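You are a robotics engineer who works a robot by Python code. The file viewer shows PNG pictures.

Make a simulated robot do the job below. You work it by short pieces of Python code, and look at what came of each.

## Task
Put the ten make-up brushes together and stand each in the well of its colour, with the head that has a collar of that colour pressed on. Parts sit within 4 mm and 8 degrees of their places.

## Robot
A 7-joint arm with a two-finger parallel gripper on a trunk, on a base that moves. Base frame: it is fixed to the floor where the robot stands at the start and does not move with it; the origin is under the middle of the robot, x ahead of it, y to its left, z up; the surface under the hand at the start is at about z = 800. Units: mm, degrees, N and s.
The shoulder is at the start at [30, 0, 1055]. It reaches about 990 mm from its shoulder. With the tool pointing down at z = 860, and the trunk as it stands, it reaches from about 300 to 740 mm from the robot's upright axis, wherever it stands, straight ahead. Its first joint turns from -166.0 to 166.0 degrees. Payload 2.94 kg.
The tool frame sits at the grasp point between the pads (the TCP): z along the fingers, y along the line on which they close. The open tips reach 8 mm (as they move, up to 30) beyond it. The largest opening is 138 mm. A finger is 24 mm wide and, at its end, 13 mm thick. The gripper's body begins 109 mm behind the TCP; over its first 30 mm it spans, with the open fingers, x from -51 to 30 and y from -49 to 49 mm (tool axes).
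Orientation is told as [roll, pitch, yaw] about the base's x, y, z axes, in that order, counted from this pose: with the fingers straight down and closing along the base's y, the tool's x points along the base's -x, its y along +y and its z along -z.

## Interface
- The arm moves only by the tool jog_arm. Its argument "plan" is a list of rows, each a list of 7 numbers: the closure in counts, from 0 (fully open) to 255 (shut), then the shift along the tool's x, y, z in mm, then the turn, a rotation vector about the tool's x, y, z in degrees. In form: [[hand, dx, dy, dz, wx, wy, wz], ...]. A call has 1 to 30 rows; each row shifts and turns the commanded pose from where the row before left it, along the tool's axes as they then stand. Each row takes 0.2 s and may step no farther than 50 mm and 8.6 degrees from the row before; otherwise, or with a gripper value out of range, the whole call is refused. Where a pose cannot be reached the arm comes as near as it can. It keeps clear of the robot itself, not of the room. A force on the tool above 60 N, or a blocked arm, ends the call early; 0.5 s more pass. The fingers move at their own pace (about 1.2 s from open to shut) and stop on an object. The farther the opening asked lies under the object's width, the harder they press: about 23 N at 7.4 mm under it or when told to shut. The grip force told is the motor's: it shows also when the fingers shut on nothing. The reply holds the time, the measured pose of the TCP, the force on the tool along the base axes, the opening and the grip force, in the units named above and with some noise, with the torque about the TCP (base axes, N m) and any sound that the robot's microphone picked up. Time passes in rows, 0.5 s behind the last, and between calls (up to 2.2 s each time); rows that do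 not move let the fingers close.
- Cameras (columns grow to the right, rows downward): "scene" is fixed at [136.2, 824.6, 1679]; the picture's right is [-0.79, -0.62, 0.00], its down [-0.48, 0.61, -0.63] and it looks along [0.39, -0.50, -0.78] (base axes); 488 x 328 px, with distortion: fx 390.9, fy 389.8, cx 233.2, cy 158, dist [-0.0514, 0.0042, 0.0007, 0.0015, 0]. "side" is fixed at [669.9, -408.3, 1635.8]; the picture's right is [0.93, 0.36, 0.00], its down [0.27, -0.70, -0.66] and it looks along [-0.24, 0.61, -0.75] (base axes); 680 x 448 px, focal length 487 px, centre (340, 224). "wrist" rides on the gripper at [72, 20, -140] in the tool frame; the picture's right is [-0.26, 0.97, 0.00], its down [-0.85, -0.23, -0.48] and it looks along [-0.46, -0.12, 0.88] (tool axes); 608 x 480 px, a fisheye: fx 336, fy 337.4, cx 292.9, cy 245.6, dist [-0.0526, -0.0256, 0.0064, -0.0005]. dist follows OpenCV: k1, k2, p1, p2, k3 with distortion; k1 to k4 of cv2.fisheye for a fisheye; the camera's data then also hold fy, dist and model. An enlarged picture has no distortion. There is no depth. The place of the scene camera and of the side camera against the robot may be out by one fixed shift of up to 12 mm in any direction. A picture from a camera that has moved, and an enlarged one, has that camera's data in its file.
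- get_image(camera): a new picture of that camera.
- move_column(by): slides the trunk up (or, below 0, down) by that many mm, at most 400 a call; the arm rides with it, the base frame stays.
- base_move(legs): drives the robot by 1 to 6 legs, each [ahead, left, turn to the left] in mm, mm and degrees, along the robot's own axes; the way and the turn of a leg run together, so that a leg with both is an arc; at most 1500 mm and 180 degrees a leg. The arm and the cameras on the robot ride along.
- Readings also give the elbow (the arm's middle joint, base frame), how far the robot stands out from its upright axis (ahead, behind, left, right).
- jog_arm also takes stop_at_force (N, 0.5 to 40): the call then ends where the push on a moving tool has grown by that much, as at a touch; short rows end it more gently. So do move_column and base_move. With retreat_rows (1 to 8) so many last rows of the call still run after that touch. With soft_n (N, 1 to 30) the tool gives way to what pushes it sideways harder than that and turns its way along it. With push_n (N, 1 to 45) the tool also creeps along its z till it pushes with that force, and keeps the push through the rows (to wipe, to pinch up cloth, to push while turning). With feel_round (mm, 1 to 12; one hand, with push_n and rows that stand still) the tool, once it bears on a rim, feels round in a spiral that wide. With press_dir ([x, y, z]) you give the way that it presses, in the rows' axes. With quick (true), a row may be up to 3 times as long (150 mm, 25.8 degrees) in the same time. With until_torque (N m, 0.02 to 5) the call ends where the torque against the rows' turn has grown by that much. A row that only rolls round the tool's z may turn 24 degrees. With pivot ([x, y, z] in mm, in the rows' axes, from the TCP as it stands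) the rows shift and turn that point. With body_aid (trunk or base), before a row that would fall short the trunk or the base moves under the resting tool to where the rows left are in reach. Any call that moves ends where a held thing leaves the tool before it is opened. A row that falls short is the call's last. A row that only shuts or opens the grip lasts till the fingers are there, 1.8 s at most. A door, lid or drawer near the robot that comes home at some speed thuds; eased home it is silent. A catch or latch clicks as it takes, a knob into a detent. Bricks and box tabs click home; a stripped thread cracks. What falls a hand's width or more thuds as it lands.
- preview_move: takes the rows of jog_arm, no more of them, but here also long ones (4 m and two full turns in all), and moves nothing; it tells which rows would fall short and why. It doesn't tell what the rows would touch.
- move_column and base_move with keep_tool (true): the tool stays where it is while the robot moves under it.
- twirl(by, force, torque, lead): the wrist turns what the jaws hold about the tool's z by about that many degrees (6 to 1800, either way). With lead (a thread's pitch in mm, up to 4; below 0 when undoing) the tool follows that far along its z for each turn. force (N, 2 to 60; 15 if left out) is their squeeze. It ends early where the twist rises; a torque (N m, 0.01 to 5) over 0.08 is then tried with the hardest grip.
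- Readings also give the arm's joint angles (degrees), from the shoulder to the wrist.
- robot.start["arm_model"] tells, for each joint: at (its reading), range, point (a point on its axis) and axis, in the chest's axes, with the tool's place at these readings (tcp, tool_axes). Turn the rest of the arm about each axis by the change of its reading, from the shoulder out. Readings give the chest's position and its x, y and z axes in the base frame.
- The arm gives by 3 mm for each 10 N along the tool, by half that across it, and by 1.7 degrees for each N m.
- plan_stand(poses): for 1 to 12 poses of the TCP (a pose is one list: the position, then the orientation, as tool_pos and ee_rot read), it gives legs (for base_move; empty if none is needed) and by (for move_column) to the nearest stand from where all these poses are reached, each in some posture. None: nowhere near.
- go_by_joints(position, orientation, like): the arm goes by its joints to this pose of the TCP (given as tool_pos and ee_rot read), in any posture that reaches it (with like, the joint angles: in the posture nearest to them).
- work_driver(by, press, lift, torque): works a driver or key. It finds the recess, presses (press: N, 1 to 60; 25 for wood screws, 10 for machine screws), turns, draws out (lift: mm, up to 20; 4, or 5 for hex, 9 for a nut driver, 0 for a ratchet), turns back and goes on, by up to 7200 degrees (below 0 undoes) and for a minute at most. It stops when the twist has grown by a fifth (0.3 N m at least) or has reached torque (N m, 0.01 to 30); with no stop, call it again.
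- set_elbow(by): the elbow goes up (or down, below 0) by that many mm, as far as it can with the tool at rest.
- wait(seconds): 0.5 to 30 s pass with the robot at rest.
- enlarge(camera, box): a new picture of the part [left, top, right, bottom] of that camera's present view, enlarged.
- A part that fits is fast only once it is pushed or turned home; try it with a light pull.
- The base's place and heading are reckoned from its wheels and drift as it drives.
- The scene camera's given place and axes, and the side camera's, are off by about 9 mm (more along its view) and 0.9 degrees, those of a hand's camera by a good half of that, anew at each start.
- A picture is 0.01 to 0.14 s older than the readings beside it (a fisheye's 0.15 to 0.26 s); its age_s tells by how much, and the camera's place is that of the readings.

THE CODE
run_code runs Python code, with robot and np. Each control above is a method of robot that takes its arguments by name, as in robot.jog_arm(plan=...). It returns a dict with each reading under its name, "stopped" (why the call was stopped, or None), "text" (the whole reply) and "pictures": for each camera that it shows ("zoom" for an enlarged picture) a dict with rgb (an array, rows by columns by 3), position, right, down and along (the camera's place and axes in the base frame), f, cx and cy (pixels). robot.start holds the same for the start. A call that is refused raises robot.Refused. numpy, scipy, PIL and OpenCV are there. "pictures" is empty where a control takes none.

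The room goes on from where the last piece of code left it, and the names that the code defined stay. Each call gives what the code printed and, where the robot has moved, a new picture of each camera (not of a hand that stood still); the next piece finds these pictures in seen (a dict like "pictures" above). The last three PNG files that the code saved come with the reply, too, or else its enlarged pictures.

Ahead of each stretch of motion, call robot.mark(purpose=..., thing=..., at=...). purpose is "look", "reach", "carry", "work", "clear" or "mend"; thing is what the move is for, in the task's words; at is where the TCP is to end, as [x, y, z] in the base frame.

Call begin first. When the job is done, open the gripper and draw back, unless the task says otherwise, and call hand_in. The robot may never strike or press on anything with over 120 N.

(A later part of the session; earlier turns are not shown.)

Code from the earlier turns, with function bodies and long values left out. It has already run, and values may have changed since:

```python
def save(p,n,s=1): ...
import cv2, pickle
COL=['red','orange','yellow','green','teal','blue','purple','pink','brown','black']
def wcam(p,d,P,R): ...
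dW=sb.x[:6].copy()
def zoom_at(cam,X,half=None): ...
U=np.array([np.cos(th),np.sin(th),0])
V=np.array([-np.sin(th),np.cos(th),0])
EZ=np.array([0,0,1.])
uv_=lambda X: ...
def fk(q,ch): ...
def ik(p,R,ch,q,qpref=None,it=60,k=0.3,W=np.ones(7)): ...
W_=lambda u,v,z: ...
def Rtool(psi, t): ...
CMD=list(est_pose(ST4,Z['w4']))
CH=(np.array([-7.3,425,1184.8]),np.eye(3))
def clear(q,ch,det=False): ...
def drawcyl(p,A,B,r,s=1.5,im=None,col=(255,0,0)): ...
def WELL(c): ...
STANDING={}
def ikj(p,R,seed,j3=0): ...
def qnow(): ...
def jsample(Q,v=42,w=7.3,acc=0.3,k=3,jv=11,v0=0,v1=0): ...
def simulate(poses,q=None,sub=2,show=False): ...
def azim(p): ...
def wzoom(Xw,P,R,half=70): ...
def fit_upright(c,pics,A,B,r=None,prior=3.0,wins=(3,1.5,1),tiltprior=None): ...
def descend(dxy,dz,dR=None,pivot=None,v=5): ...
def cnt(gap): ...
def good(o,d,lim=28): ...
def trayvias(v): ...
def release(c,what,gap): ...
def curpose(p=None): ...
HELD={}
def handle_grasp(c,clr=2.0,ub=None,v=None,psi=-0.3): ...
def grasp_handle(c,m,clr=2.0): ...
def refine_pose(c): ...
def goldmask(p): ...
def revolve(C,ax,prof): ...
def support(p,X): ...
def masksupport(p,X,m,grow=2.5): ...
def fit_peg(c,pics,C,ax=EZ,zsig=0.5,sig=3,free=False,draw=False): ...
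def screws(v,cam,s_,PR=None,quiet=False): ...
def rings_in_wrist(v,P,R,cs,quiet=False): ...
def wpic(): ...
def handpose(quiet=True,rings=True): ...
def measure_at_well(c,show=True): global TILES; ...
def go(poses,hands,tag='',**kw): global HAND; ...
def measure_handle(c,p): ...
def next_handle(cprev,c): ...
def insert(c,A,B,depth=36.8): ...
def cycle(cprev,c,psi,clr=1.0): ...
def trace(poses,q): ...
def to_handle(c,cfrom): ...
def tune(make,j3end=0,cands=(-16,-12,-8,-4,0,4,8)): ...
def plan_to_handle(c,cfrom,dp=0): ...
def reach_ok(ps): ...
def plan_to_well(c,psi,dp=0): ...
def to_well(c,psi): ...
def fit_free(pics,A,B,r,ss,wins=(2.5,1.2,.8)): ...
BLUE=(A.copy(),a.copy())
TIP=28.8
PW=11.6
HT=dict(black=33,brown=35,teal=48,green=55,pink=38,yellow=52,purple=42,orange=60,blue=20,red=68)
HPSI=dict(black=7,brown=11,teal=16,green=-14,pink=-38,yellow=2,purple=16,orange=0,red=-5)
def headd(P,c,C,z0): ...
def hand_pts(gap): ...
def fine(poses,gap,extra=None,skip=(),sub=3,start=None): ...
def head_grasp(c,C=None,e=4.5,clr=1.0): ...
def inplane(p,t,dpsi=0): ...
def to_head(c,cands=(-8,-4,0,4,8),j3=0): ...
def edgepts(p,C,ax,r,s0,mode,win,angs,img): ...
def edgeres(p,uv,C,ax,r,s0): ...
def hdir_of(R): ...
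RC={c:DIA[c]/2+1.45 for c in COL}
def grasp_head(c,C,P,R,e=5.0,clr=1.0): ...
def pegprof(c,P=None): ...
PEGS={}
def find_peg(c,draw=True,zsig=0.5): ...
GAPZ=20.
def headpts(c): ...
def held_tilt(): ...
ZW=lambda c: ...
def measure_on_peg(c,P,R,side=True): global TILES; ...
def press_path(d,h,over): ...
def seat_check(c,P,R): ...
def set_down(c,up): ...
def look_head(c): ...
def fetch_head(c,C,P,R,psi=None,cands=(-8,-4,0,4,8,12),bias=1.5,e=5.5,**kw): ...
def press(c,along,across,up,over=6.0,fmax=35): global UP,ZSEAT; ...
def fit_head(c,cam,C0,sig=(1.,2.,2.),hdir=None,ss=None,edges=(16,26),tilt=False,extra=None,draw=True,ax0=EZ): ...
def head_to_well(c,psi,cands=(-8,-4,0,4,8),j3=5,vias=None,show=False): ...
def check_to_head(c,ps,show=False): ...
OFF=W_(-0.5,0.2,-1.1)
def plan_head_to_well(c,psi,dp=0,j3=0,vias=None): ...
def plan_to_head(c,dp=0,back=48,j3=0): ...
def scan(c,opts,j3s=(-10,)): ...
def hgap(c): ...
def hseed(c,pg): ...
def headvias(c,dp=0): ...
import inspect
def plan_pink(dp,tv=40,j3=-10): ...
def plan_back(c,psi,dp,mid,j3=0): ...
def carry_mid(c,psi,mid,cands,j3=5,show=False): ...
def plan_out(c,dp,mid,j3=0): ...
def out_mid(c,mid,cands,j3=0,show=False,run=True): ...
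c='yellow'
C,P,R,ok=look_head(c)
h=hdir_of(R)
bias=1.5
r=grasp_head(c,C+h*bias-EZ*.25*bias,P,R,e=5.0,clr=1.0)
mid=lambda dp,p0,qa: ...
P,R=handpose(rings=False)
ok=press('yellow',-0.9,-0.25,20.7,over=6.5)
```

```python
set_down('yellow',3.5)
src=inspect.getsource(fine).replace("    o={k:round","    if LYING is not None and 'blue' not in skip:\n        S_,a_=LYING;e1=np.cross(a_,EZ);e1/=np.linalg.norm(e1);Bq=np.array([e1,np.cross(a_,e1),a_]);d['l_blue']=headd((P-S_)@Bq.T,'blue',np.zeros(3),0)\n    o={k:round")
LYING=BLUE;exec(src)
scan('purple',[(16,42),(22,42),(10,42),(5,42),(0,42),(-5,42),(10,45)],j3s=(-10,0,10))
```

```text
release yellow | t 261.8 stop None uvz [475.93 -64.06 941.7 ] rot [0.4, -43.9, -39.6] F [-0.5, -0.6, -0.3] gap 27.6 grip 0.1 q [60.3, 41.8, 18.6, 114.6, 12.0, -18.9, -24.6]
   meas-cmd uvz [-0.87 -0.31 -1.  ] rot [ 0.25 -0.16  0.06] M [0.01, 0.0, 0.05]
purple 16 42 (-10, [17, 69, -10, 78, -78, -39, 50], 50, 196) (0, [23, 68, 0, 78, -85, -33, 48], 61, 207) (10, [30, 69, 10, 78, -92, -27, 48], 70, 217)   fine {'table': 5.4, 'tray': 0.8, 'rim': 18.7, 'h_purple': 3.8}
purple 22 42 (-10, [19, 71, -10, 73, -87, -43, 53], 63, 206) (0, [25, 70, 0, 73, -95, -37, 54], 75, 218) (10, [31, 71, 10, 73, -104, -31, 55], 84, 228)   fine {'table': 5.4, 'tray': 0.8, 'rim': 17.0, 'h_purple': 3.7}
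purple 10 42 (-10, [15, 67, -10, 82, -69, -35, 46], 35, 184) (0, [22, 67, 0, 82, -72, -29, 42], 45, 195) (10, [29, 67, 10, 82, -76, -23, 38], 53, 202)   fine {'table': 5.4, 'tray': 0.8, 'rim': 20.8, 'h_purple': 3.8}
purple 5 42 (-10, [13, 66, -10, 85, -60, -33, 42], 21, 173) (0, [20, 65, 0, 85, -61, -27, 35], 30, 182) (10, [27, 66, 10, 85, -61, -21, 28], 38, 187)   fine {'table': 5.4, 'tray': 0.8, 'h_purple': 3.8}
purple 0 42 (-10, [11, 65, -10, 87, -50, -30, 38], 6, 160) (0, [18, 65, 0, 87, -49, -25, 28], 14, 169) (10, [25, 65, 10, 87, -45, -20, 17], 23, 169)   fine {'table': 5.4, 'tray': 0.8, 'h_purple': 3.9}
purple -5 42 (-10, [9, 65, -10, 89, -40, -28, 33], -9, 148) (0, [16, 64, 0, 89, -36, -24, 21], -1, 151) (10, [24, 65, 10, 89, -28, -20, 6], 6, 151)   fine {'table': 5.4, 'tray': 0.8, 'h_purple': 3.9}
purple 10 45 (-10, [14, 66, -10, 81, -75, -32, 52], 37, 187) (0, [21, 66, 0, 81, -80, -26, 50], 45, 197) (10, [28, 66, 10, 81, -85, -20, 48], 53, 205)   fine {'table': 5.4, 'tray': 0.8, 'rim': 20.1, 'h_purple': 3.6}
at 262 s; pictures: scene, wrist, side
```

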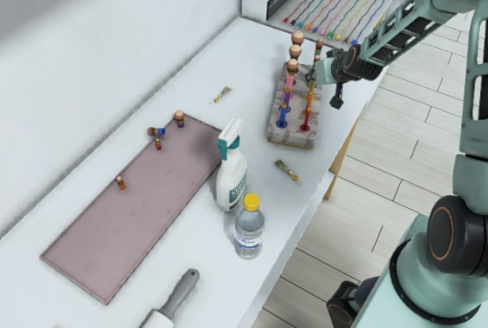

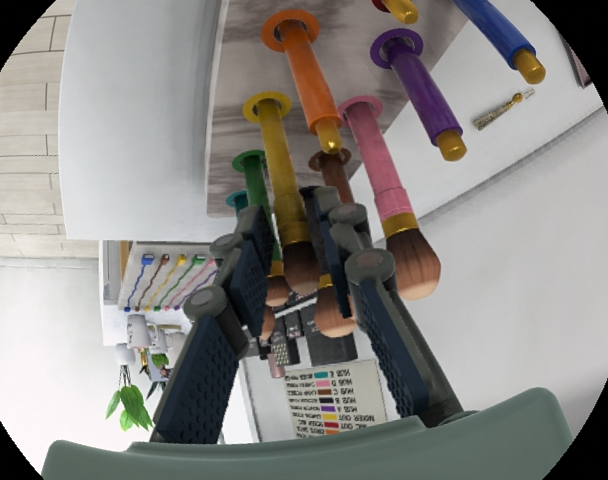

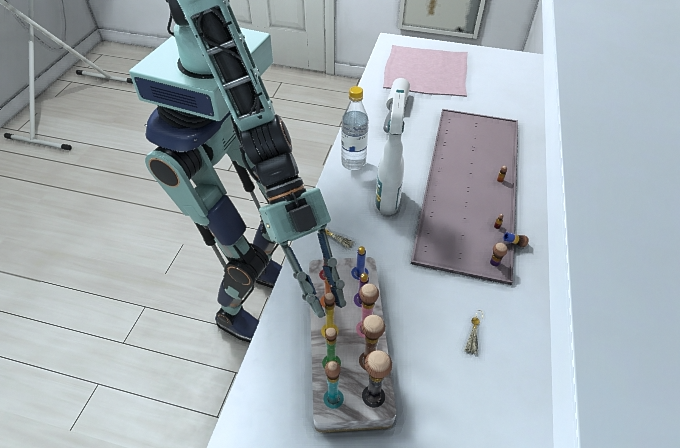

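```python
P,R=handpose(rings=False);pw=wzoom(PEGS['yellow']+EZ*22,P,R,90);sp=zoom_at('side',PEGS['yellow']+EZ*20)
save(np.hstack([pw['rgb'][:608],cv2.resize(sp['rgb'],(923,608))]),'a.png')
c='purple';HT[c]=42;HPSI[c]=12
mid=lambda dp,pre,qp:[inplane(W_(540,40,1045),38,dp/2),inplane(W_(680,110,1010),35,10+dp),ikj(pre+EZ*95,Rtool(HPSI[c]-4,38),qp,8)]
print(out_mid(c,mid,(-12,-8,-4,0,4,8,12),j3=8,show=True,run=False))
```

```text
hand: obs 4 cost 0.5 pose-cmd [-0.9  -0.04 -2.59] [ 0.2 -0.2  0.1]
  tuned 0 rows 15
  fine {'w_yellow': 4.6}
    [473. -59. 950.] [ 60.  40.  18. 116.  12. -18. -25.]
    [463. -48. 968.] [ 61.  36.  19. 119.  12. -18. -24.]
    [457. -27. 997.] [ 62.  30.  21. 123.  13. -17. -23.]
    [ 487.   -1. 1020.] [ 59.  28.  22. 125.  14. -19. -24.]
    [ 527.   21. 1031.] [ 56.  28.  24. 124.  13. -21. -24.]
    [ 569.   42. 1034.] [ 55.  31.  26. 121.  11. -22. -24.]
    [ 610.   64. 1030.] [ 54.  35.  29. 118.   7. -22. -25.]
    [ 649.   88. 1021.] [ 53.  40.  32. 114.   2. -21. -26.]
    [ 684.  115. 1006.] [ 54.  45.  36. 109.  -5. -18. -27.]
    [709. 141. 988.] [ 55.  51.  40. 104. -12. -13. -29.]
    [722. 162. 965.] [ 56.  58.  44. 100. -18.  -7. -32.]
    [726. 175. 930.] [ 57.  64.  47.  95. -24.  -1. -36.]
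    [726. 178. 893.] [ 57.  69.  47.  92. -26.   2. -38.]
    [729. 179. 870.] [ 56.  73.  47.  89. -28.   2. -40.]
    [731. 179. 861.] [ 56.  74.  46.  88. -28.   1. -40.]
  sim {'spray': 68, 'water': 214, 'wall': 167, 'shelf': 192} err 0.0 end [ 56.  74.  46.  88. -28.   1. -40.] j3 18.0 47.0
  fine {'w_yellow': 3.7}
  fine {'h_purple': 8.9}
  fine {'table': 5.4, 'tray': 0.8, 'rim': 20.6, 'h_purple': 4.4}
  sim {'spray': 68, 'water': 216, 'wall': 138, 'shelf': 236} err 0.0 end [ 51.  79.  46.  81. -28.   3. -40.] j3 46.0 46.0
False
at 262 s; pictures: a.png
```

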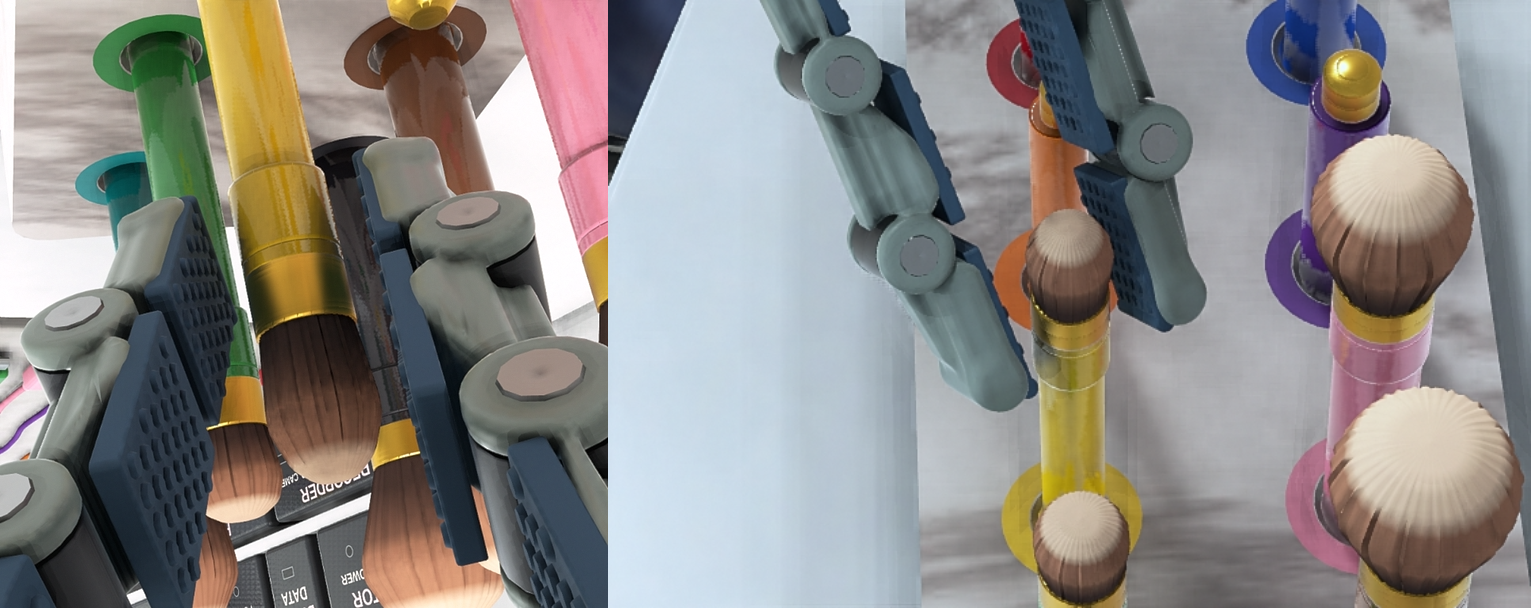

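```python
res=[]
for psi in(8,12):
  HPSI[c]=psi
  for t1,d1,t2,d2 in [(38,0,30,0),(30,0,25,10),(48,-8,35,-5),(52,-12,40,-12),(50,-15,30,-5),(55,-15,45,-15),(46,-15,32,0)]:
    mid=lambda dp,pre,qp:[inplane(W_(540,40,1045),t1,d1),inplane(W_(680,110,1010),t2,d2),ikj(pre+EZ*95,Rtool(HPSI[c]-4,36),qp,8)]
    try:
        ps,qq=plan_out(c,0,mid,8);tr=trace(ps,qnow());print(psi,t1,d1,t2,d2,len(ps),tr[-1].round(),tr[:,2].min().round(),tr[:,2].max().round(),abs(np.diff(tr,axis=0)).max().round(),int(min(clear(q,CH) for q in tr)))
    except AssertionError as e: print('x')
```

```text
8 38 0 30 0 16 [ 52.  70.  41.  91. -27.  -4. -33.] 18.0 42.0 8.0 44
8 30 0 25 10 15 [ 51.  70.  40.  91. -33.  -5. -26.] 18.0 42.0 9.0 52
8 48 -8 35 -5 17 [ 52.  70.  41.  91. -29.  -5. -31.] -1.0 42.0 13.0 47
8 52 -12 40 -12 21 [ 51.  70.  40.  91. -32.  -5. -27.] -0.0 41.0 12.0 37
8 50 -15 30 -5 18 [ 51.  70.  41.  91. -32.  -5. -28.] 1.0 41.0 11.0 37
8 55 -15 45 -15 21 [ 51.  69.  40.  91. -38.  -5. -20.] -14.0 40.0 20.0 40
8 46 -15 32 0 18 [ 51.  70.  40.  91. -33.  -5. -26.] -2.0 41.0 12.0 47
12 38 0 30 0 17 [ 56.  74.  47.  88. -33.   2. -35.] 18.0 48.0 9.0 51
12 30 0 25 10 16 [ 56.  74.  47.  88. -42.   2. -26.] 18.0 48.0 9.0 59
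12 48 -8 35 -5 18 [ 56.  74.  47.  88. -35.   2. -33.] -1.0 47.0 12.0 55
12 52 -12 40 -12 21 [ 56.  74.  47.  88. -39.   2. -30.] -0.0 47.0 14.0 40
12 50 -15 30 -5 19 [ 56.  74.  47.  88. -39.   2. -30.] 0.0 48.0 11.0 42
12 55 -15 45 -15 21 [ 56.  74.  47.  88. -44.   2. -24.] -14.0 47.0 20.0 42
12 46 -15 32 0 19 [ 56.  74.  47.  88. -40.   2. -28.] -2.0 48.0 12.0 55
at 262 s; pictures: none, as the robot has not moved
```

```python
exec(inspect.getsource(check_to_head).replace("max()<36","max()<48"))
HPSI[c]=8
mid=lambda dp,pre,qp:[inplane(W_(540,40,1040),38,dp/2),inplane(W_(680,110,1010),36,8+dp),ikj(pre+EZ*95,Rtool(HPSI[c]-4,38),qp,25)]
ps=tune(lambda dp:plan_out(c,dp,mid,35),j3end=35,cands=(-4,0,4,8));ok=check_to_head(c,ps,show=True)
o=simulate(ps);print([uv_(fk(q,CH)[2][3]).round().tolist() for q in o[2][::3]])
if ok and o[0]>38:
    robot.mark(purpose='reach',thing=c+' head',at=head_grasp(c)[0].round().tolist())
    go(ps,cnt(hgap(c)),'pre head '+c);C,P,R,ok=look_head(c);print(ok)
```

```text
tuned 8 rows 15
  fine {'w_yellow': 4.6}
    [473. -60. 949.] [ 60.  40.  18. 116.  12. -18. -25.]
    [464. -50. 965.] [ 61.  37.  19. 119.  12. -18. -24.]
    [456. -32. 992.] [ 62.  31.  21. 123.  12. -17. -23.]
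    [ 479.   -8. 1017.] [ 62.  28.  23. 125.  11. -19. -23.]
    [ 517.   13. 1028.] [ 61.  29.  27. 124.   9. -21. -23.]
    [ 555.   33. 1032.] [ 61.  32.  30. 122.   5. -21. -23.]
    [ 594.   54. 1031.] [ 60.  35.  33. 119.   1. -20. -24.]
    [ 631.   78. 1022.] [ 59.  39.  35. 115.  -3. -18. -25.]
    [ 663.  103. 1006.] [ 58.  44.  37. 110.  -7. -15. -27.]
    [689. 131. 984.] [ 56.  49.  39. 106. -11. -12. -29.]
    [710. 160. 957.] [ 54.  55.  40. 102. -15.  -9. -31.]
    [721. 181. 923.] [ 53.  61.  42.  98. -19.  -5. -34.]
    [725. 182. 889.] [ 53.  66.  42.  94. -22.  -4. -36.]
    [729. 182. 869.] [ 52.  69.  42.  92. -23.  -4. -37.]
    [731. 183. 861.] [ 52.  70.  42.  91. -23.  -4. -37.]
  sim {'spray': 59, 'water': 201, 'wall': 169, 'shelf': 197} err 0.0 end [ 52.  70.  42.  91. -23.  -4. -37.] j3 18.0 42.0
  fine {'w_yellow': 4.0}
  fine {'h_purple': 8.9}
  fine {'table': 5.4, 'tray': 0.8, 'h_purple': 4.5}
  sim {'spray': 53, 'water': 202, 'wall': 140, 'shelf': 232} err 0.0 end [ 48.  76.  41.  84. -23.  -3. -37.] j3 41.0 41.0
  sim {'spray': 59, 'water': 201, 'wall': 169, 'shelf': 197} err 0.0 end [ 52.  70.  42.  91. -23.  -4. -37.] j3 18.0 42.0
[[184.0, 186.0, 1439.0], [160.0, 239.0, 1487.0], [181.0, 213.0, 1463.0], [227.0, 170.0, 1399.0], [265.0, 137.0, 1308.0]]
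pre head purple | t 265.2 stop None uvz [730.52 183.3  862.  ] rot [0.2, -48.0, 14.9] F [0.6, -0.7, -1.0] gap 31.5 grip 0.0 q [51.6, 70.2, 41.0, 91.4, -26.3, -4.7, -33.5]
   meas-cmd uvz [-0.38  0.68  1.31] rot [ 0.13  0.02 -0.04] M [-0.01, 0.02, 0.02]
  hand: obs 7 cost 1.7 pose-cmd [-0.42  1.78 -1.27] [ 0.04 -0.04 -0.05]
  head purple shift [-0.04 -0.39 -0.94] tilt [0. 0.] r 9.96 res [0.08, 0.02, -0.02]
True
at 265 s; pictures: scene, wrist, side, b.png
```

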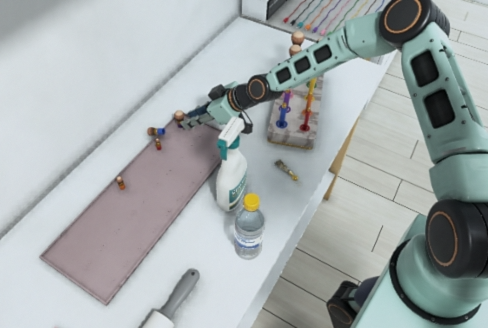

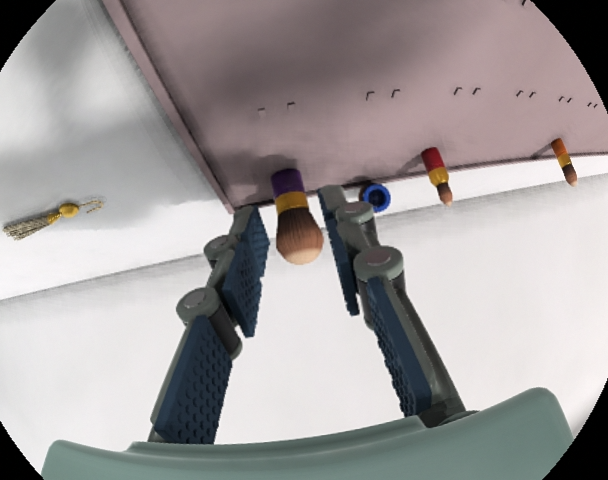

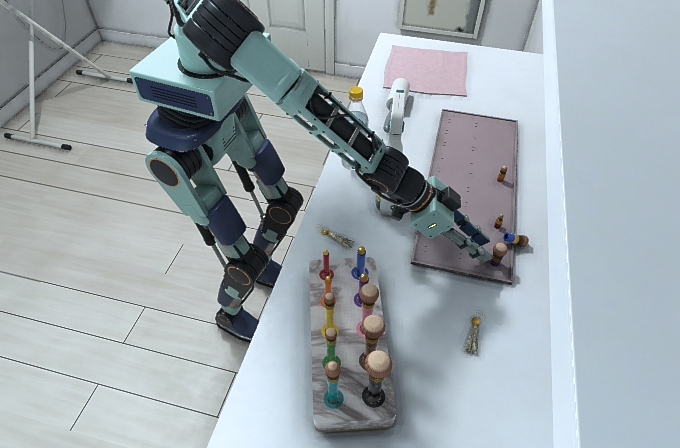

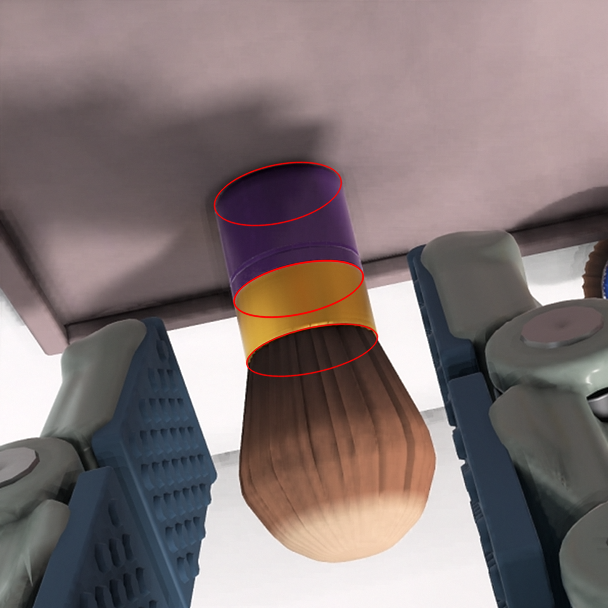

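```python
pb1=wcam(wzoom(BLUE[0]+BLUE[1]*5,P,R,45),dW,P,R);save(drawcyl(pb1,BLUE[0],BLUE[0]+BLUE[1]*16,RC['blue']),'c.png')
exec(inspect.getsource(carry_mid).replace("max()<36","max()<48"))
h=hdir_of(R);bias=1.5
r=grasp_head(c,C+h*bias-EZ*.25*bias+EZ*.3,P,R,e=5.0,clr=1.0)
assert r['stopped'] is None and abs(r['finger_gap']-2*RC[c]-.7)<1.6,'grip'
mid=lambda dp,p0,qa:[ik(p0+EZ*140-V*25-U*25,Rtool(HPSI[c]-6+dp/2,42),CH,qa)[0]]
def plan_back(c,psi,dp,mid,j3=0):
    t=held_tilt();Rw=Rtool(psi,t);pre=PEGS[c]+EZ*GAPZ-Rw@HELD['base']-OFF;qa=qnow();p0,R0_=CMD;Wf=WELL(c)
    qe=ikj(pre,Rw,inplane(pre,t),J3W);nearrow=COL.index(c)<5
    Q=[qa,ikj(p0+EZ*60,R0_,qa,qa[2])]+mid(dp,p0,qa)
    Q+=[ikj(pre+EZ*HIGH+V*25+U*25,Rtool(psi+6,t+1),qe,J3W+3),ikj(pre+EZ*45,Rw,qe,J3W),qe]
    return jsample(Q,v=47,w=8,jv=13)
J3W=18;HIGH=70
carry_mid(c,azim(WELL(c))+3,mid,(-8,-4,0,4,8),j3=18,show=True)
P,R=handpose(rings=False);C1,ax1=measure_on_peg(c,P,R)
```

```text
grasp head purple | t 267.4 stop None uvz [761.11 186.95 834.6 ] rot [0.0, -48.2, 14.8] F [1.0, 0.9, 2.7] gap 20.2 grip 22.7 q [47.5, 75.6, 40.6, 83.2, -26.8, -3.1, -33.7]
   meas-cmd uvz [-0.29  2.01  0.85] rot [ 0.05 -0.22 -0.32] M [0.01, -0.03, -0.01]
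  tuned 0 rows 13
    [762. 185. 842.] [ 48.  75.  41.  83. -27.  -2. -34.]
    [762. 183. 863.] [ 48.  72.  41.  85. -26.  -1. -33.]
    [758. 178. 896.] [ 49.  67.  41.  87. -24.  -1. -31.]
    [743. 167. 934.] [ 50.  60.  40.  92. -21.  -1. -28.]
    [716. 147. 963.] [ 51.  53.  37.  98. -18.  -2. -25.]
    [683. 124. 981.] [ 52.  47.  34. 103. -14.  -5. -22.]
    [648. 100. 994.] [ 52.  41.  31. 108. -10.  -7. -19.]
    [ 612.   77. 1004.] [ 53.  37.  27. 113.  -7. -10. -17.]
    [ 575.   54. 1012.] [ 54.  33.  24. 118.  -3. -13. -15.]
    [ 538.   31. 1011.] [ 54.  31.  21. 122.   0. -17. -14.]
    [520.  17. 990.] [ 54.  33.  18. 123.   2. -22. -14.]
    [516.  15. 970.] [ 53.  36.  18. 123.   2. -25. -15.]
    [516.  15. 962.] [ 53.  37.  17. 123.   2. -26. -15.]
  sim {'spray': 56, 'water': 206, 'wall': 138, 'shelf': 174} err 0.0 end [ 53.  37.  17. 123.   2. -26. -15.] j3 17.0 41.0
  fine {'table': 6.4, 'tray': 1.8, 'rim': 22.0, 'w_purple': 8.2}
carry head purple | t 270.4 stop None uvz [516.01  15.91 960.2 ] rot [0.5, -47.9, -30.9] F [0.7, 0.8, 0.1] gap 20.2 grip 22.7 q [54.6, 37.6, 19.1, 123.1, 2.5, -26.3, -16.3]
   meas-cmd uvz [ 0.15  0.9  -1.82] rot [ 0.34 -0.11  0.18] M [0.02, 0.01, 0.01]
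  hand: obs 8 cost 2.0 pose-cmd [-0.97  0.44 -2.86] [ 0.3  -0.16  0.24]
  peg in wrist view: across -0.52 height -1.55 r 8.84 res 0.07
  head purple shift [-0.42 -0.42  0.94] tilt [0.03 0.21] r 9.98 res [0.14, 0.02, -0.03, 0.03]
  side before [ 0.08 -0.56 -0.57 -0.57 -0.55 -0.5 ]
  head purple shift [ 0.38 -0.58  0.63] tilt [ 0.07 -0.4 ] r 9.99 res [0.17, -0.04, -0.02, 0.07]
  side after [ 0.24 -0.2  -0.19 -0.17 -0.13 -0.07]
  collar-peg (along, across, up) [-0.17  0.08 20.09] model [-0.55  0.66 19.46] tilt [ 0.13 -0.72]
at 270 s; pictures: scene, wrist, side, c.png, a.png
```

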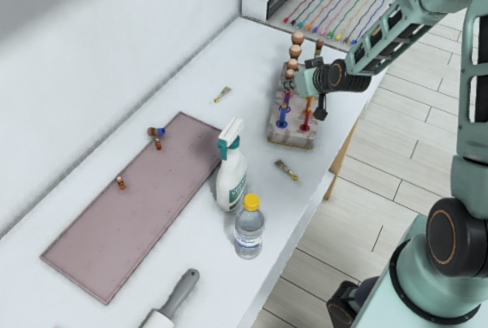

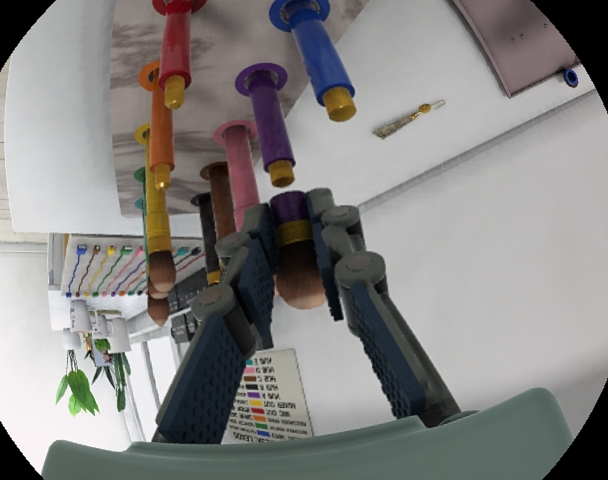

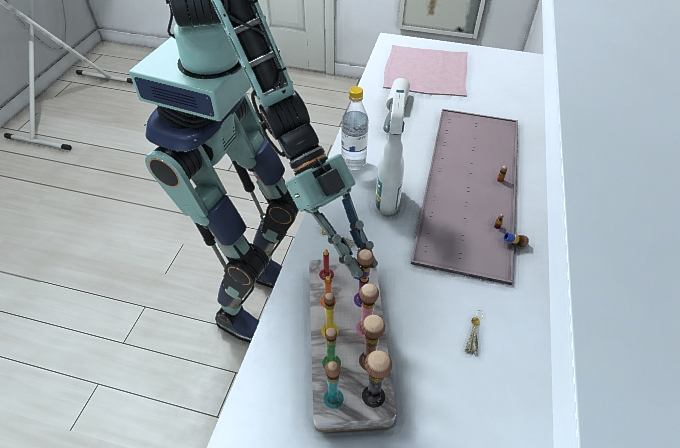

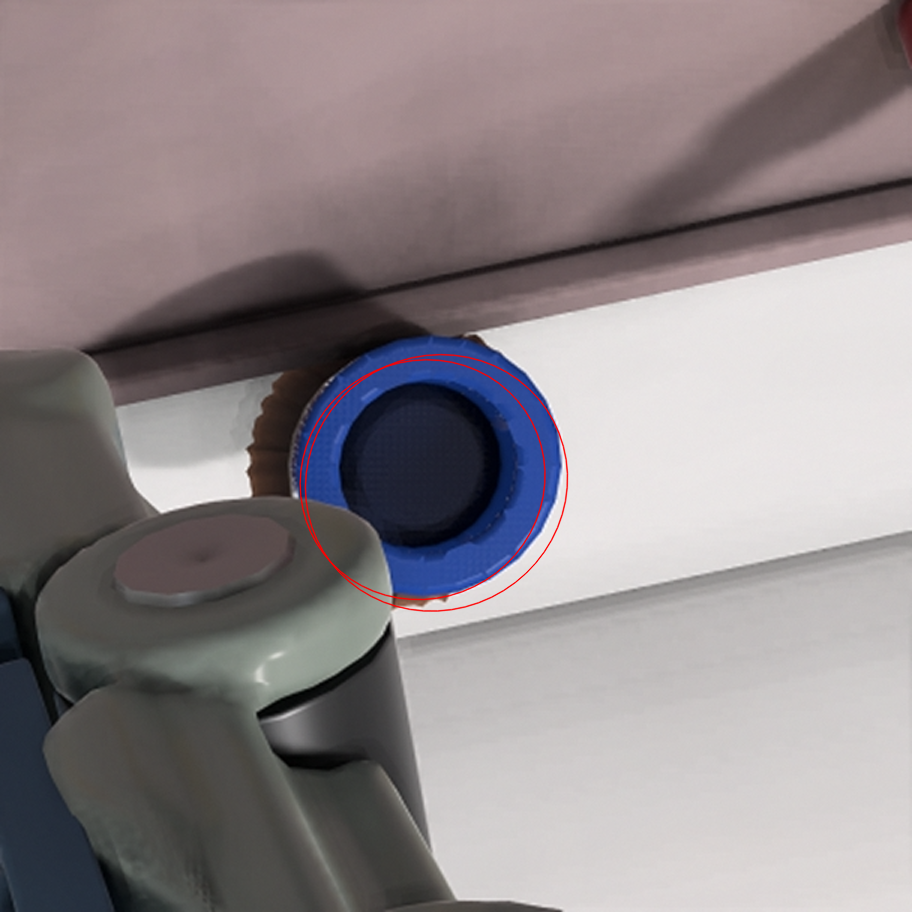

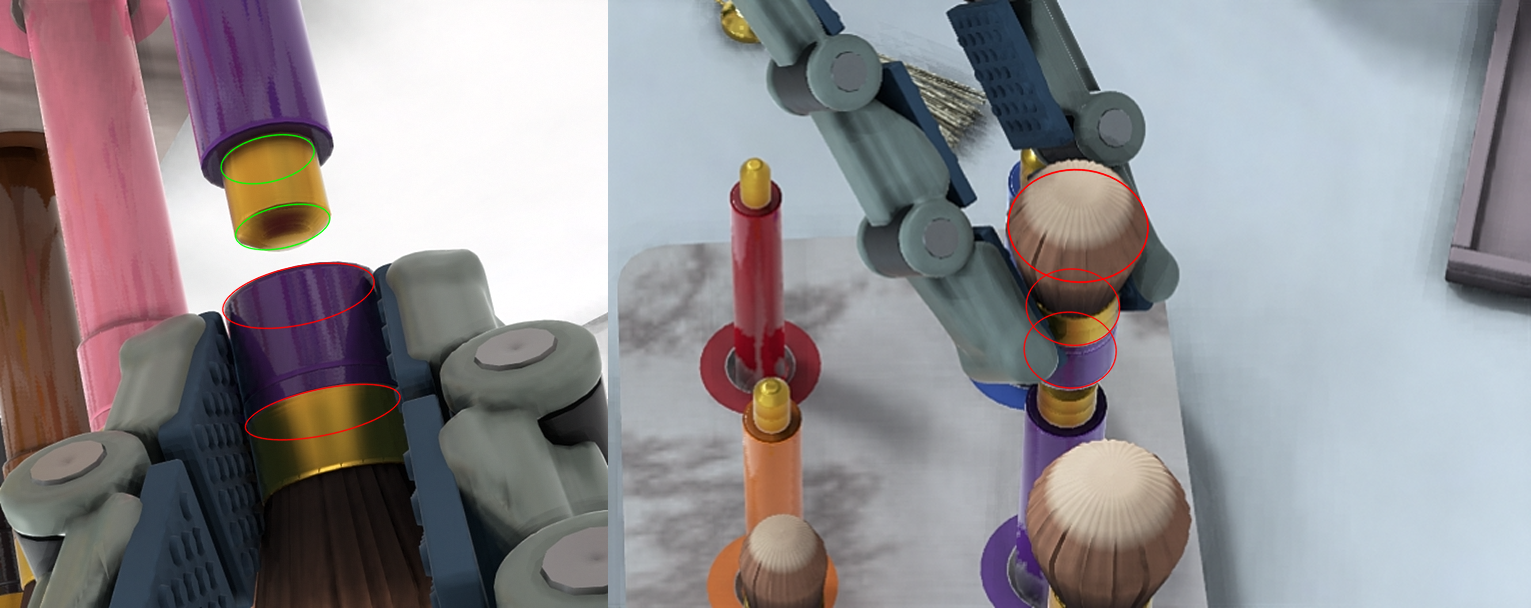

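```python
ok=press('purple',-0.2,0.1,20.1,over=6.5);print(ok)
```

```text
fine {'w_blue': 16.7, 'w_orange': 20.4}
slide on purple | t 272.1 stop None uvz [515.28  15.7  947.9 ] rot [0.5, -48.2, -30.9] F [0.8, 0.1, 4.5] gap 20.2 grip 22.6 q [54.4, 39.5, 18.8, 122.8, 1.9, -28.1, -16.4]
   meas-cmd uvz [-0.67  0.89  0.48] rot [ 0.15 -0.35  0.18] M [-0.05, -0.06, -0.01]
press home purple | t 273.7 stop None uvz [516.29  14.87 940.8 ] rot [0.4, -48.7, -30.8] F [0.0, -0.1, 12.1] gap 20.2 grip 23.0 q [54.6, 41.2, 19.1, 122.6, 2.0, -29.9, -17.2]
   meas-cmd uvz [0.33 0.06 5.38] rot [-0.21 -0.7   0.21] M [-0.12, -0.18, -0.02] heard: snap
pull purple | t 274.7 stop None uvz [516.35  16.17 945.4 ] rot [0.6, -48.0, -30.9] F [0.5, 0.0, 0.1] gap 20.2 grip 22.6 q [54.6, 40.0, 19.1, 122.6, 2.4, -28.0, -17.0]
   meas-cmd uvz [ 0.39  1.36 -0.52] rot [ 0.33 -0.23  0.25] M [-0.05, -0.02, 0.0]
  hand: obs 8 cost 2.3 pose-cmd [-0.47  0.8  -1.44] [ 0.41 -0.2   0.26]
  head purple shift [-0.1  -0.53  0.87] tilt [0. 0.] r 9.93 res [0.14, -0.04, 0.03]
  collar above its seat 4.4 gold visible mm 0.0
True
at 275 s; pictures: scene, wrist, side, c.png
```

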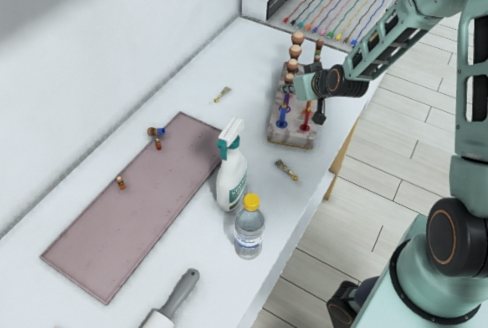

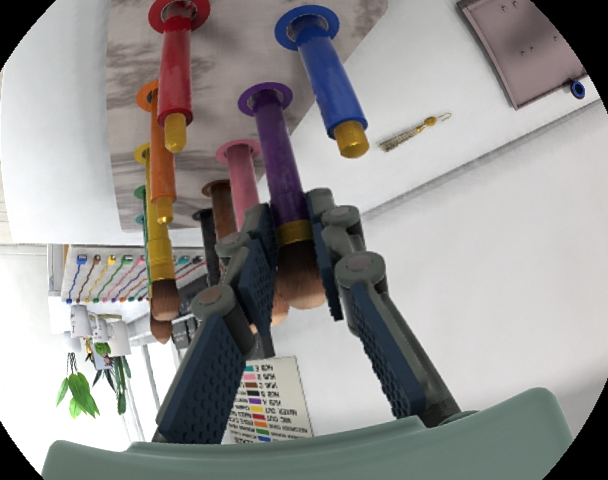

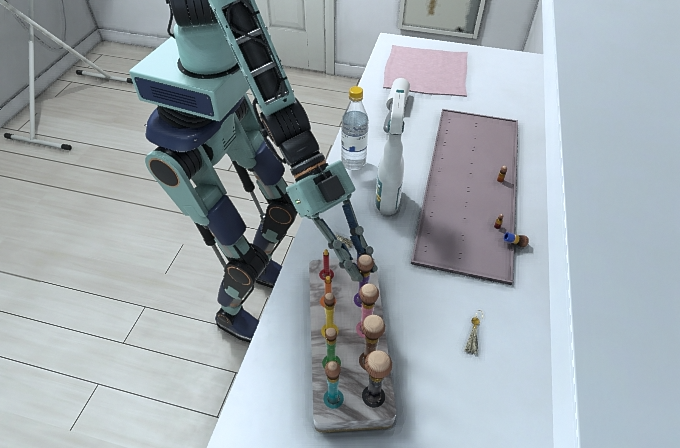

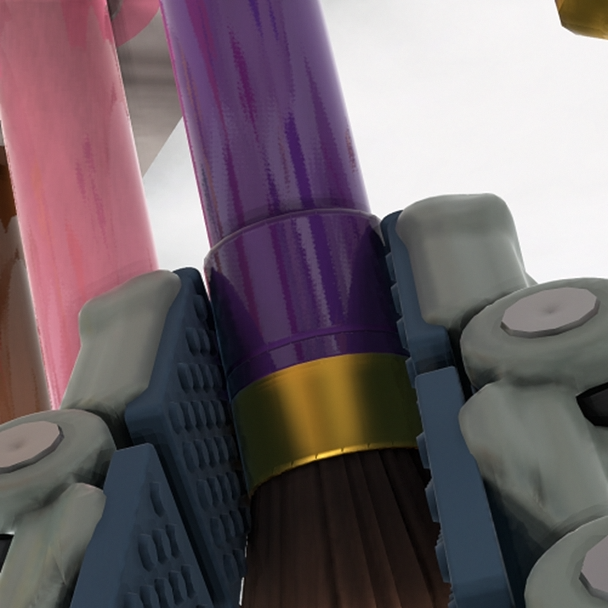

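```python
set_down('purple',UP-0.2)
for k in('blue','red','orange','purple'):print(k,uv_(WELL(k)).round(),round(azim(WELL(k))))
scan('orange',[(0,60),(-5,60),(-10,60),(-10,55),(-5,64)],j3s=(-10,0,10))
# blue placing check
sv=dict(STANDING);STANDING.update(red='done',orange='done')
for t in(20,30):
  for psi in(-33,-40,-47):
    Rw=Rtool(psi,t);hh=1+5*np.sin(np.radians(t))+PW*np.cos(np.radians(t));pg=PEGS['blue']+EZ*hh-(TIP-5)*Rw[:,2]-OFF
    q=ikj(pg,Rw,inplane(pg,t),10);print(t,psi,q.round(),{k:int(v) for k,v in clear(q,CH,True).items()},end='');fine([(pg-EZ*5,Rw)],30,skip=('blue',),start=(pg+EZ*20,Rw))
STANDING.update(sv)
```

```text
release purple | t 275.9 stop None uvz [515.78  14.02 941.9 ] rot [0.6, -48.1, -30.9] F [0.0, 0.5, 0.8] gap 31.6 grip 0.0 q [54.6, 40.6, 19.1, 122.6, 2.1, -28.7, -17.0]
   meas-cmd uvz [-0.18 -0.79  0.18] rot [ 0.27 -0.31  0.25] M [0.0, 0.02, -0.03]
blue [511.  63. 844.] -38
red [448.  43. 844.] -43
orange [467. -16. 844.] -46
purple [530.   4. 844.] -41
orange 0 60 (-10, [-14, 60, -5, 85, 19, 5, -14], 42, 130) (0, [-12, 59, -2, 85, 0, 5, 4], 41, 130) (10, [-10, 59, 0, 85, -20, 5, 22], 40, 130)   fine {'table': 5.4, 'tray': 0.8, 'rim': 20.2, 'h_orange': 4.8}
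orange -5 60 (-10, [-18, 60, -9, 85, 11, 6, 2], 53, 131) (0, [-15, 60, -6, 85, -10, 6, 21], 51, 131) (10, [-13, 60, -2, 85, -33, 7, 42], 50, 131)   fine {'table': 5.4, 'tray': 0.8, 'rim': 18.1, 'h_orange': 4.8}
orange -10 60 (-10, [-21, 61, -12, 84, 2, 7, 19], 63, 133) (0, [-18, 60, -7, 84, -22, 8, 40], 62, 133) (10, [-12, 60, 1, 84, -52, 11, 64], 58, 132)   fine {'table': 5.4, 'tray': 0.8, 'rim': 16.2, 'h_orange': 4.9}
orange -10 55 (-10, [-24, 61, -15, 89, 13, -1, 10], 55, 115) (0, [-24, 61, -14, 89, 18, -2, 5], 55, 115) (10, [-23, 60, -14, 89, 23, -2, -1], 55, 115)   fine {'table': 5.4, 'tray': 0.8, 'rim': 17.1, 'h_orange': 4.9}
orange -5 64 (-10, [-17, 61, -10, 81, 13, 13, 1], 62, 144) (0, [-12, 61, -1, 81, -13, 13, 22], 60, 145) (10, [-6, 61, 8, 81, -39, 16, 42], 56, 144)   fine {'table': 5.4, 'tray': 0.8, 'rim': 17.6, 'h_orange': 4.8}
20 -33 [ 48.  53.  10. 136. -13. -76. -10.] {'spray': 105, 'water': 151, 'wall': 395, 'shelf': 353}  fine {'w_red': 6.6}
20 -40 [ 42.  53.  10. 137.   0. -79.  -8.] {'spray': 88, 'water': 119, 'wall': 392, 'shelf': 333}  fine {'w_red': 11.4}
20 -47 [ 35.  53.  10. 136.  13. -80.  -6.] {'spray': 69, 'water': 88, 'wall': 389, 'shelf': 309}  fine {'w_red': 15.4}
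30 -33 [ 47.  44.  10. 136. -10. -58.  -8.] {'spray': 105, 'water': 170, 'wall': 395, 'shelf': 334}  fine {'w_red': 6.6}
30 -40 [ 41.  44.  10. 137.   3. -60.  -8.] {'spray': 89, 'water': 143, 'wall': 392, 'shelf': 324}  fine {'w_red': 11.4}
30 -47 [ 35.  44.  10. 136.  16. -61.  -8.] {'spray': 73, 'water': 118, 'wall': 389, 'shelf': 313}  fine {'w_red': 15.4}
at 276 s; pictures: scene, wrist, side
```

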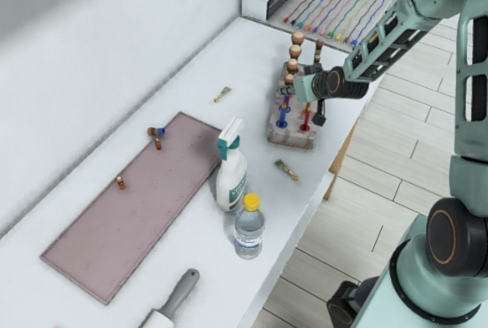

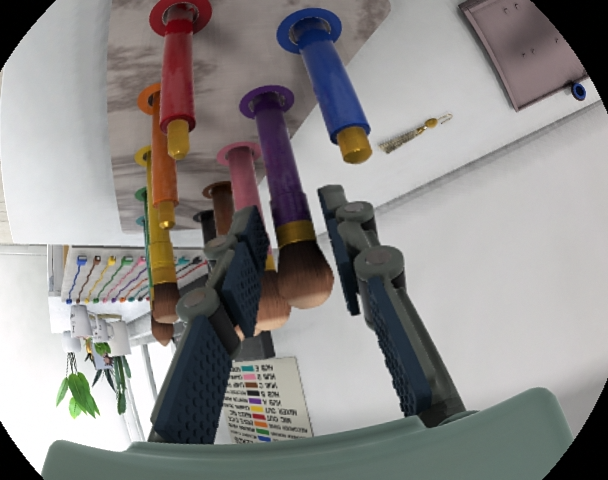

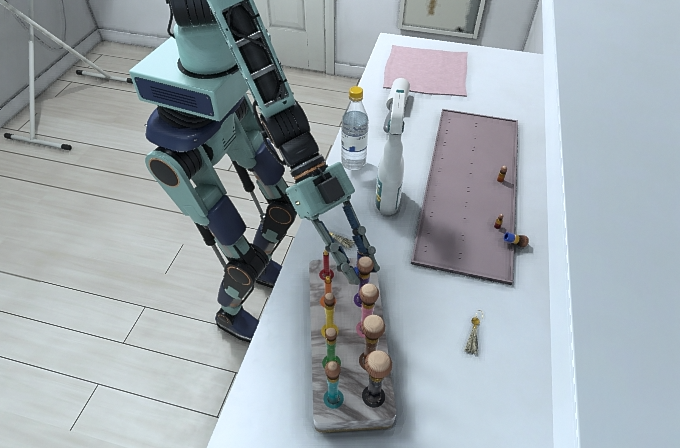

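```python
c='orange';HT[c]=60;HPSI[c]=-2
mid=lambda dp,pre,qp:[inplane(W_(610,80,1045),47,dp/2),inplane(W_(745,170,1030),56,dp),inplane(W_(785,340,1010),62,dp/2),ikj(pre+EZ*120+U*20,Rtool(HPSI[c],63),qp,-2)]
ok=out_mid(c,mid,(-12,-8,-4,0,4,8,12),j3=-2,show=True,run=False);print(ok)
```

```text
tuned 12 rows 19
  fine {'w_purple': 4.3, 'w_blue': 17.4, 'w_orange': 17.0}
    [509.  20. 946.] [ 55.  39.  19. 124.   3. -29. -17.]
    [495.  32. 959.] [ 56.  36.  20. 128.   2. -30. -16.]
    [500.  51. 987.] [ 58.  31.  23. 130.  -0. -25. -14.]
    [ 538.   65. 1008.] [ 57.  30.  26. 125.  -1. -17. -13.]
    [ 581.   72. 1022.] [ 49.  30.  22. 117.   2.  -8. -16.]
    [ 627.   77. 1030.] [ 35.  32.  10. 107.   6.   2. -17.]
    [ 668.   97. 1029.] [ 27.  35.   5.  98.   6.  10. -16.]
    [ 702.  129. 1027.] [ 23.  38.   6.  92.   5.  16. -16.]
    [ 729.  166. 1025.] [ 21.  40.   7.  88.   4.  19. -17.]
    [ 751.  207. 1022.] [ 18.  42.   8.  85.   4.  22. -16.]
    [ 767.  251. 1019.] [ 14.  43.   8.  83.   3.  25. -15.]
    [ 777.  296. 1014.] [  9.  44.   6.  81.   2.  26. -11.]
    [ 780.  342. 1008.] [ 3. 44.  4. 81.  1. 27. -7.]
    [778. 387. 999.] [-4. 44.  1. 82.  0. 26. -2.]
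    [768. 426. 977.] [-10.  45.  -2.  85.  -1.  23.   4.]
    [753. 445. 939.] [-13.  46.  -4.  90.  -1.  15.   7.]
    [745. 450. 903.] [-14.  49.  -4.  92.  -1.   9.   7.]
    [745. 451. 880.] [-14.  52.  -4.  92.  -0.   6.   8.]
    [748. 450. 871.] [-14.  53.  -5.  92.  -0.   5.   8.]
  sim {'spray': 49, 'water': 130, 'wall': 127, 'shelf': 48} err 0.0 end [-14.  53.  -5.  92.  -0.   5.   8.] j3 -5.0 26.0
  fine {'w_purple': 4.8, 'w_blue': 13.8, 'w_orange': 17.6}
  fine {'h_orange': 7.0}
  fine {'table': 5.4, 'tray': 0.8, 'rim': 19.8, 'h_orange': 5.3}
  sim {'spray': 45, 'water': 130, 'wall': 140, 'shelf': 147} err 0.0 end [-14.  59.  -4.  85.  -0.   5.   8.] j3 -4.0 -4.0
True
at 276 s; pictures: scene, wrist, side
```

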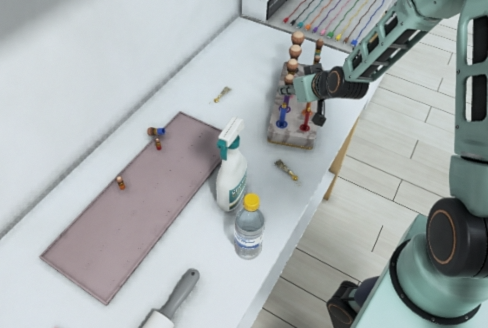

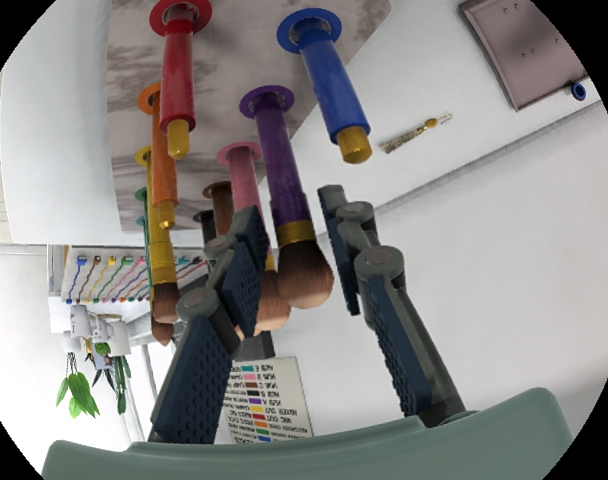

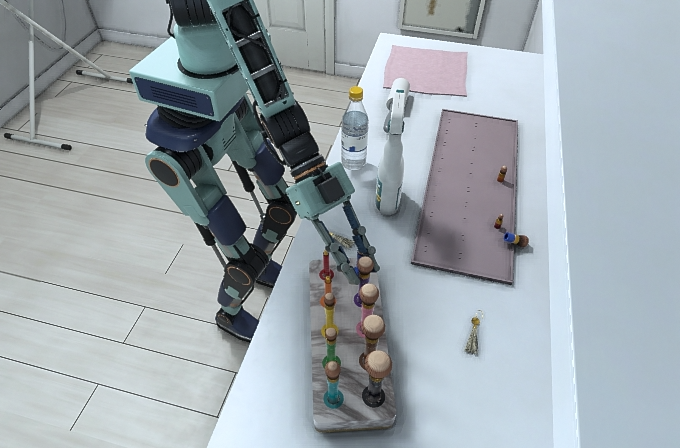

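```python
print(out_mid(c,mid,(12,),j3=-2));C,P,R,ok=look_head(c);print(ok)
```

```text
tuned 12 rows 19
  fine {'w_purple': 4.3, 'w_blue': 17.4, 'w_orange': 17.0}
  sim {'spray': 49, 'water': 130, 'wall': 127, 'shelf': 48} err 0.0 end [-14.  53.  -5.  92.  -0.   5.   8.] j3 -5.0 26.0
  fine {'w_purple': 4.8, 'w_blue': 13.8, 'w_orange': 17.6}
  fine {'h_orange': 7.0}
  fine {'table': 5.4, 'tray': 0.8, 'rim': 19.8, 'h_orange': 5.3}
  sim {'spray': 45, 'water': 130, 'wall': 140, 'shelf': 147} err 0.0 end [-14.  59.  -4.  85.  -0.   5.   8.] j3 -4.0 -4.0
pre head orange | t 280.2 stop None uvz [745.99 451.75 871.8 ] rot [0.1, -30.1, 4.9] F [-0.2, -0.6, 0.0] gap 26.8 grip 0.0 q [-14.1, 53.0, -4.2, 92.1, -1.9, 5.0, 9.4]
   meas-cmd uvz [-1.51  1.46  0.58] rot [ 0.08 -0.1  -0.14] M [0.03, -0.02, 0.01]
True
  hand: obs 8 cost 4.2 pose-cmd [-0.67  1.32 -0.37] [ 0.15 -0.12 -0.42]
  head orange shift [-0.69 -0.22  2.14] tilt [0. 0.] r 7.53 res [0.02, -0.03, 0.06]
True
at 280 s; pictures: scene, wrist, side, b.png
```

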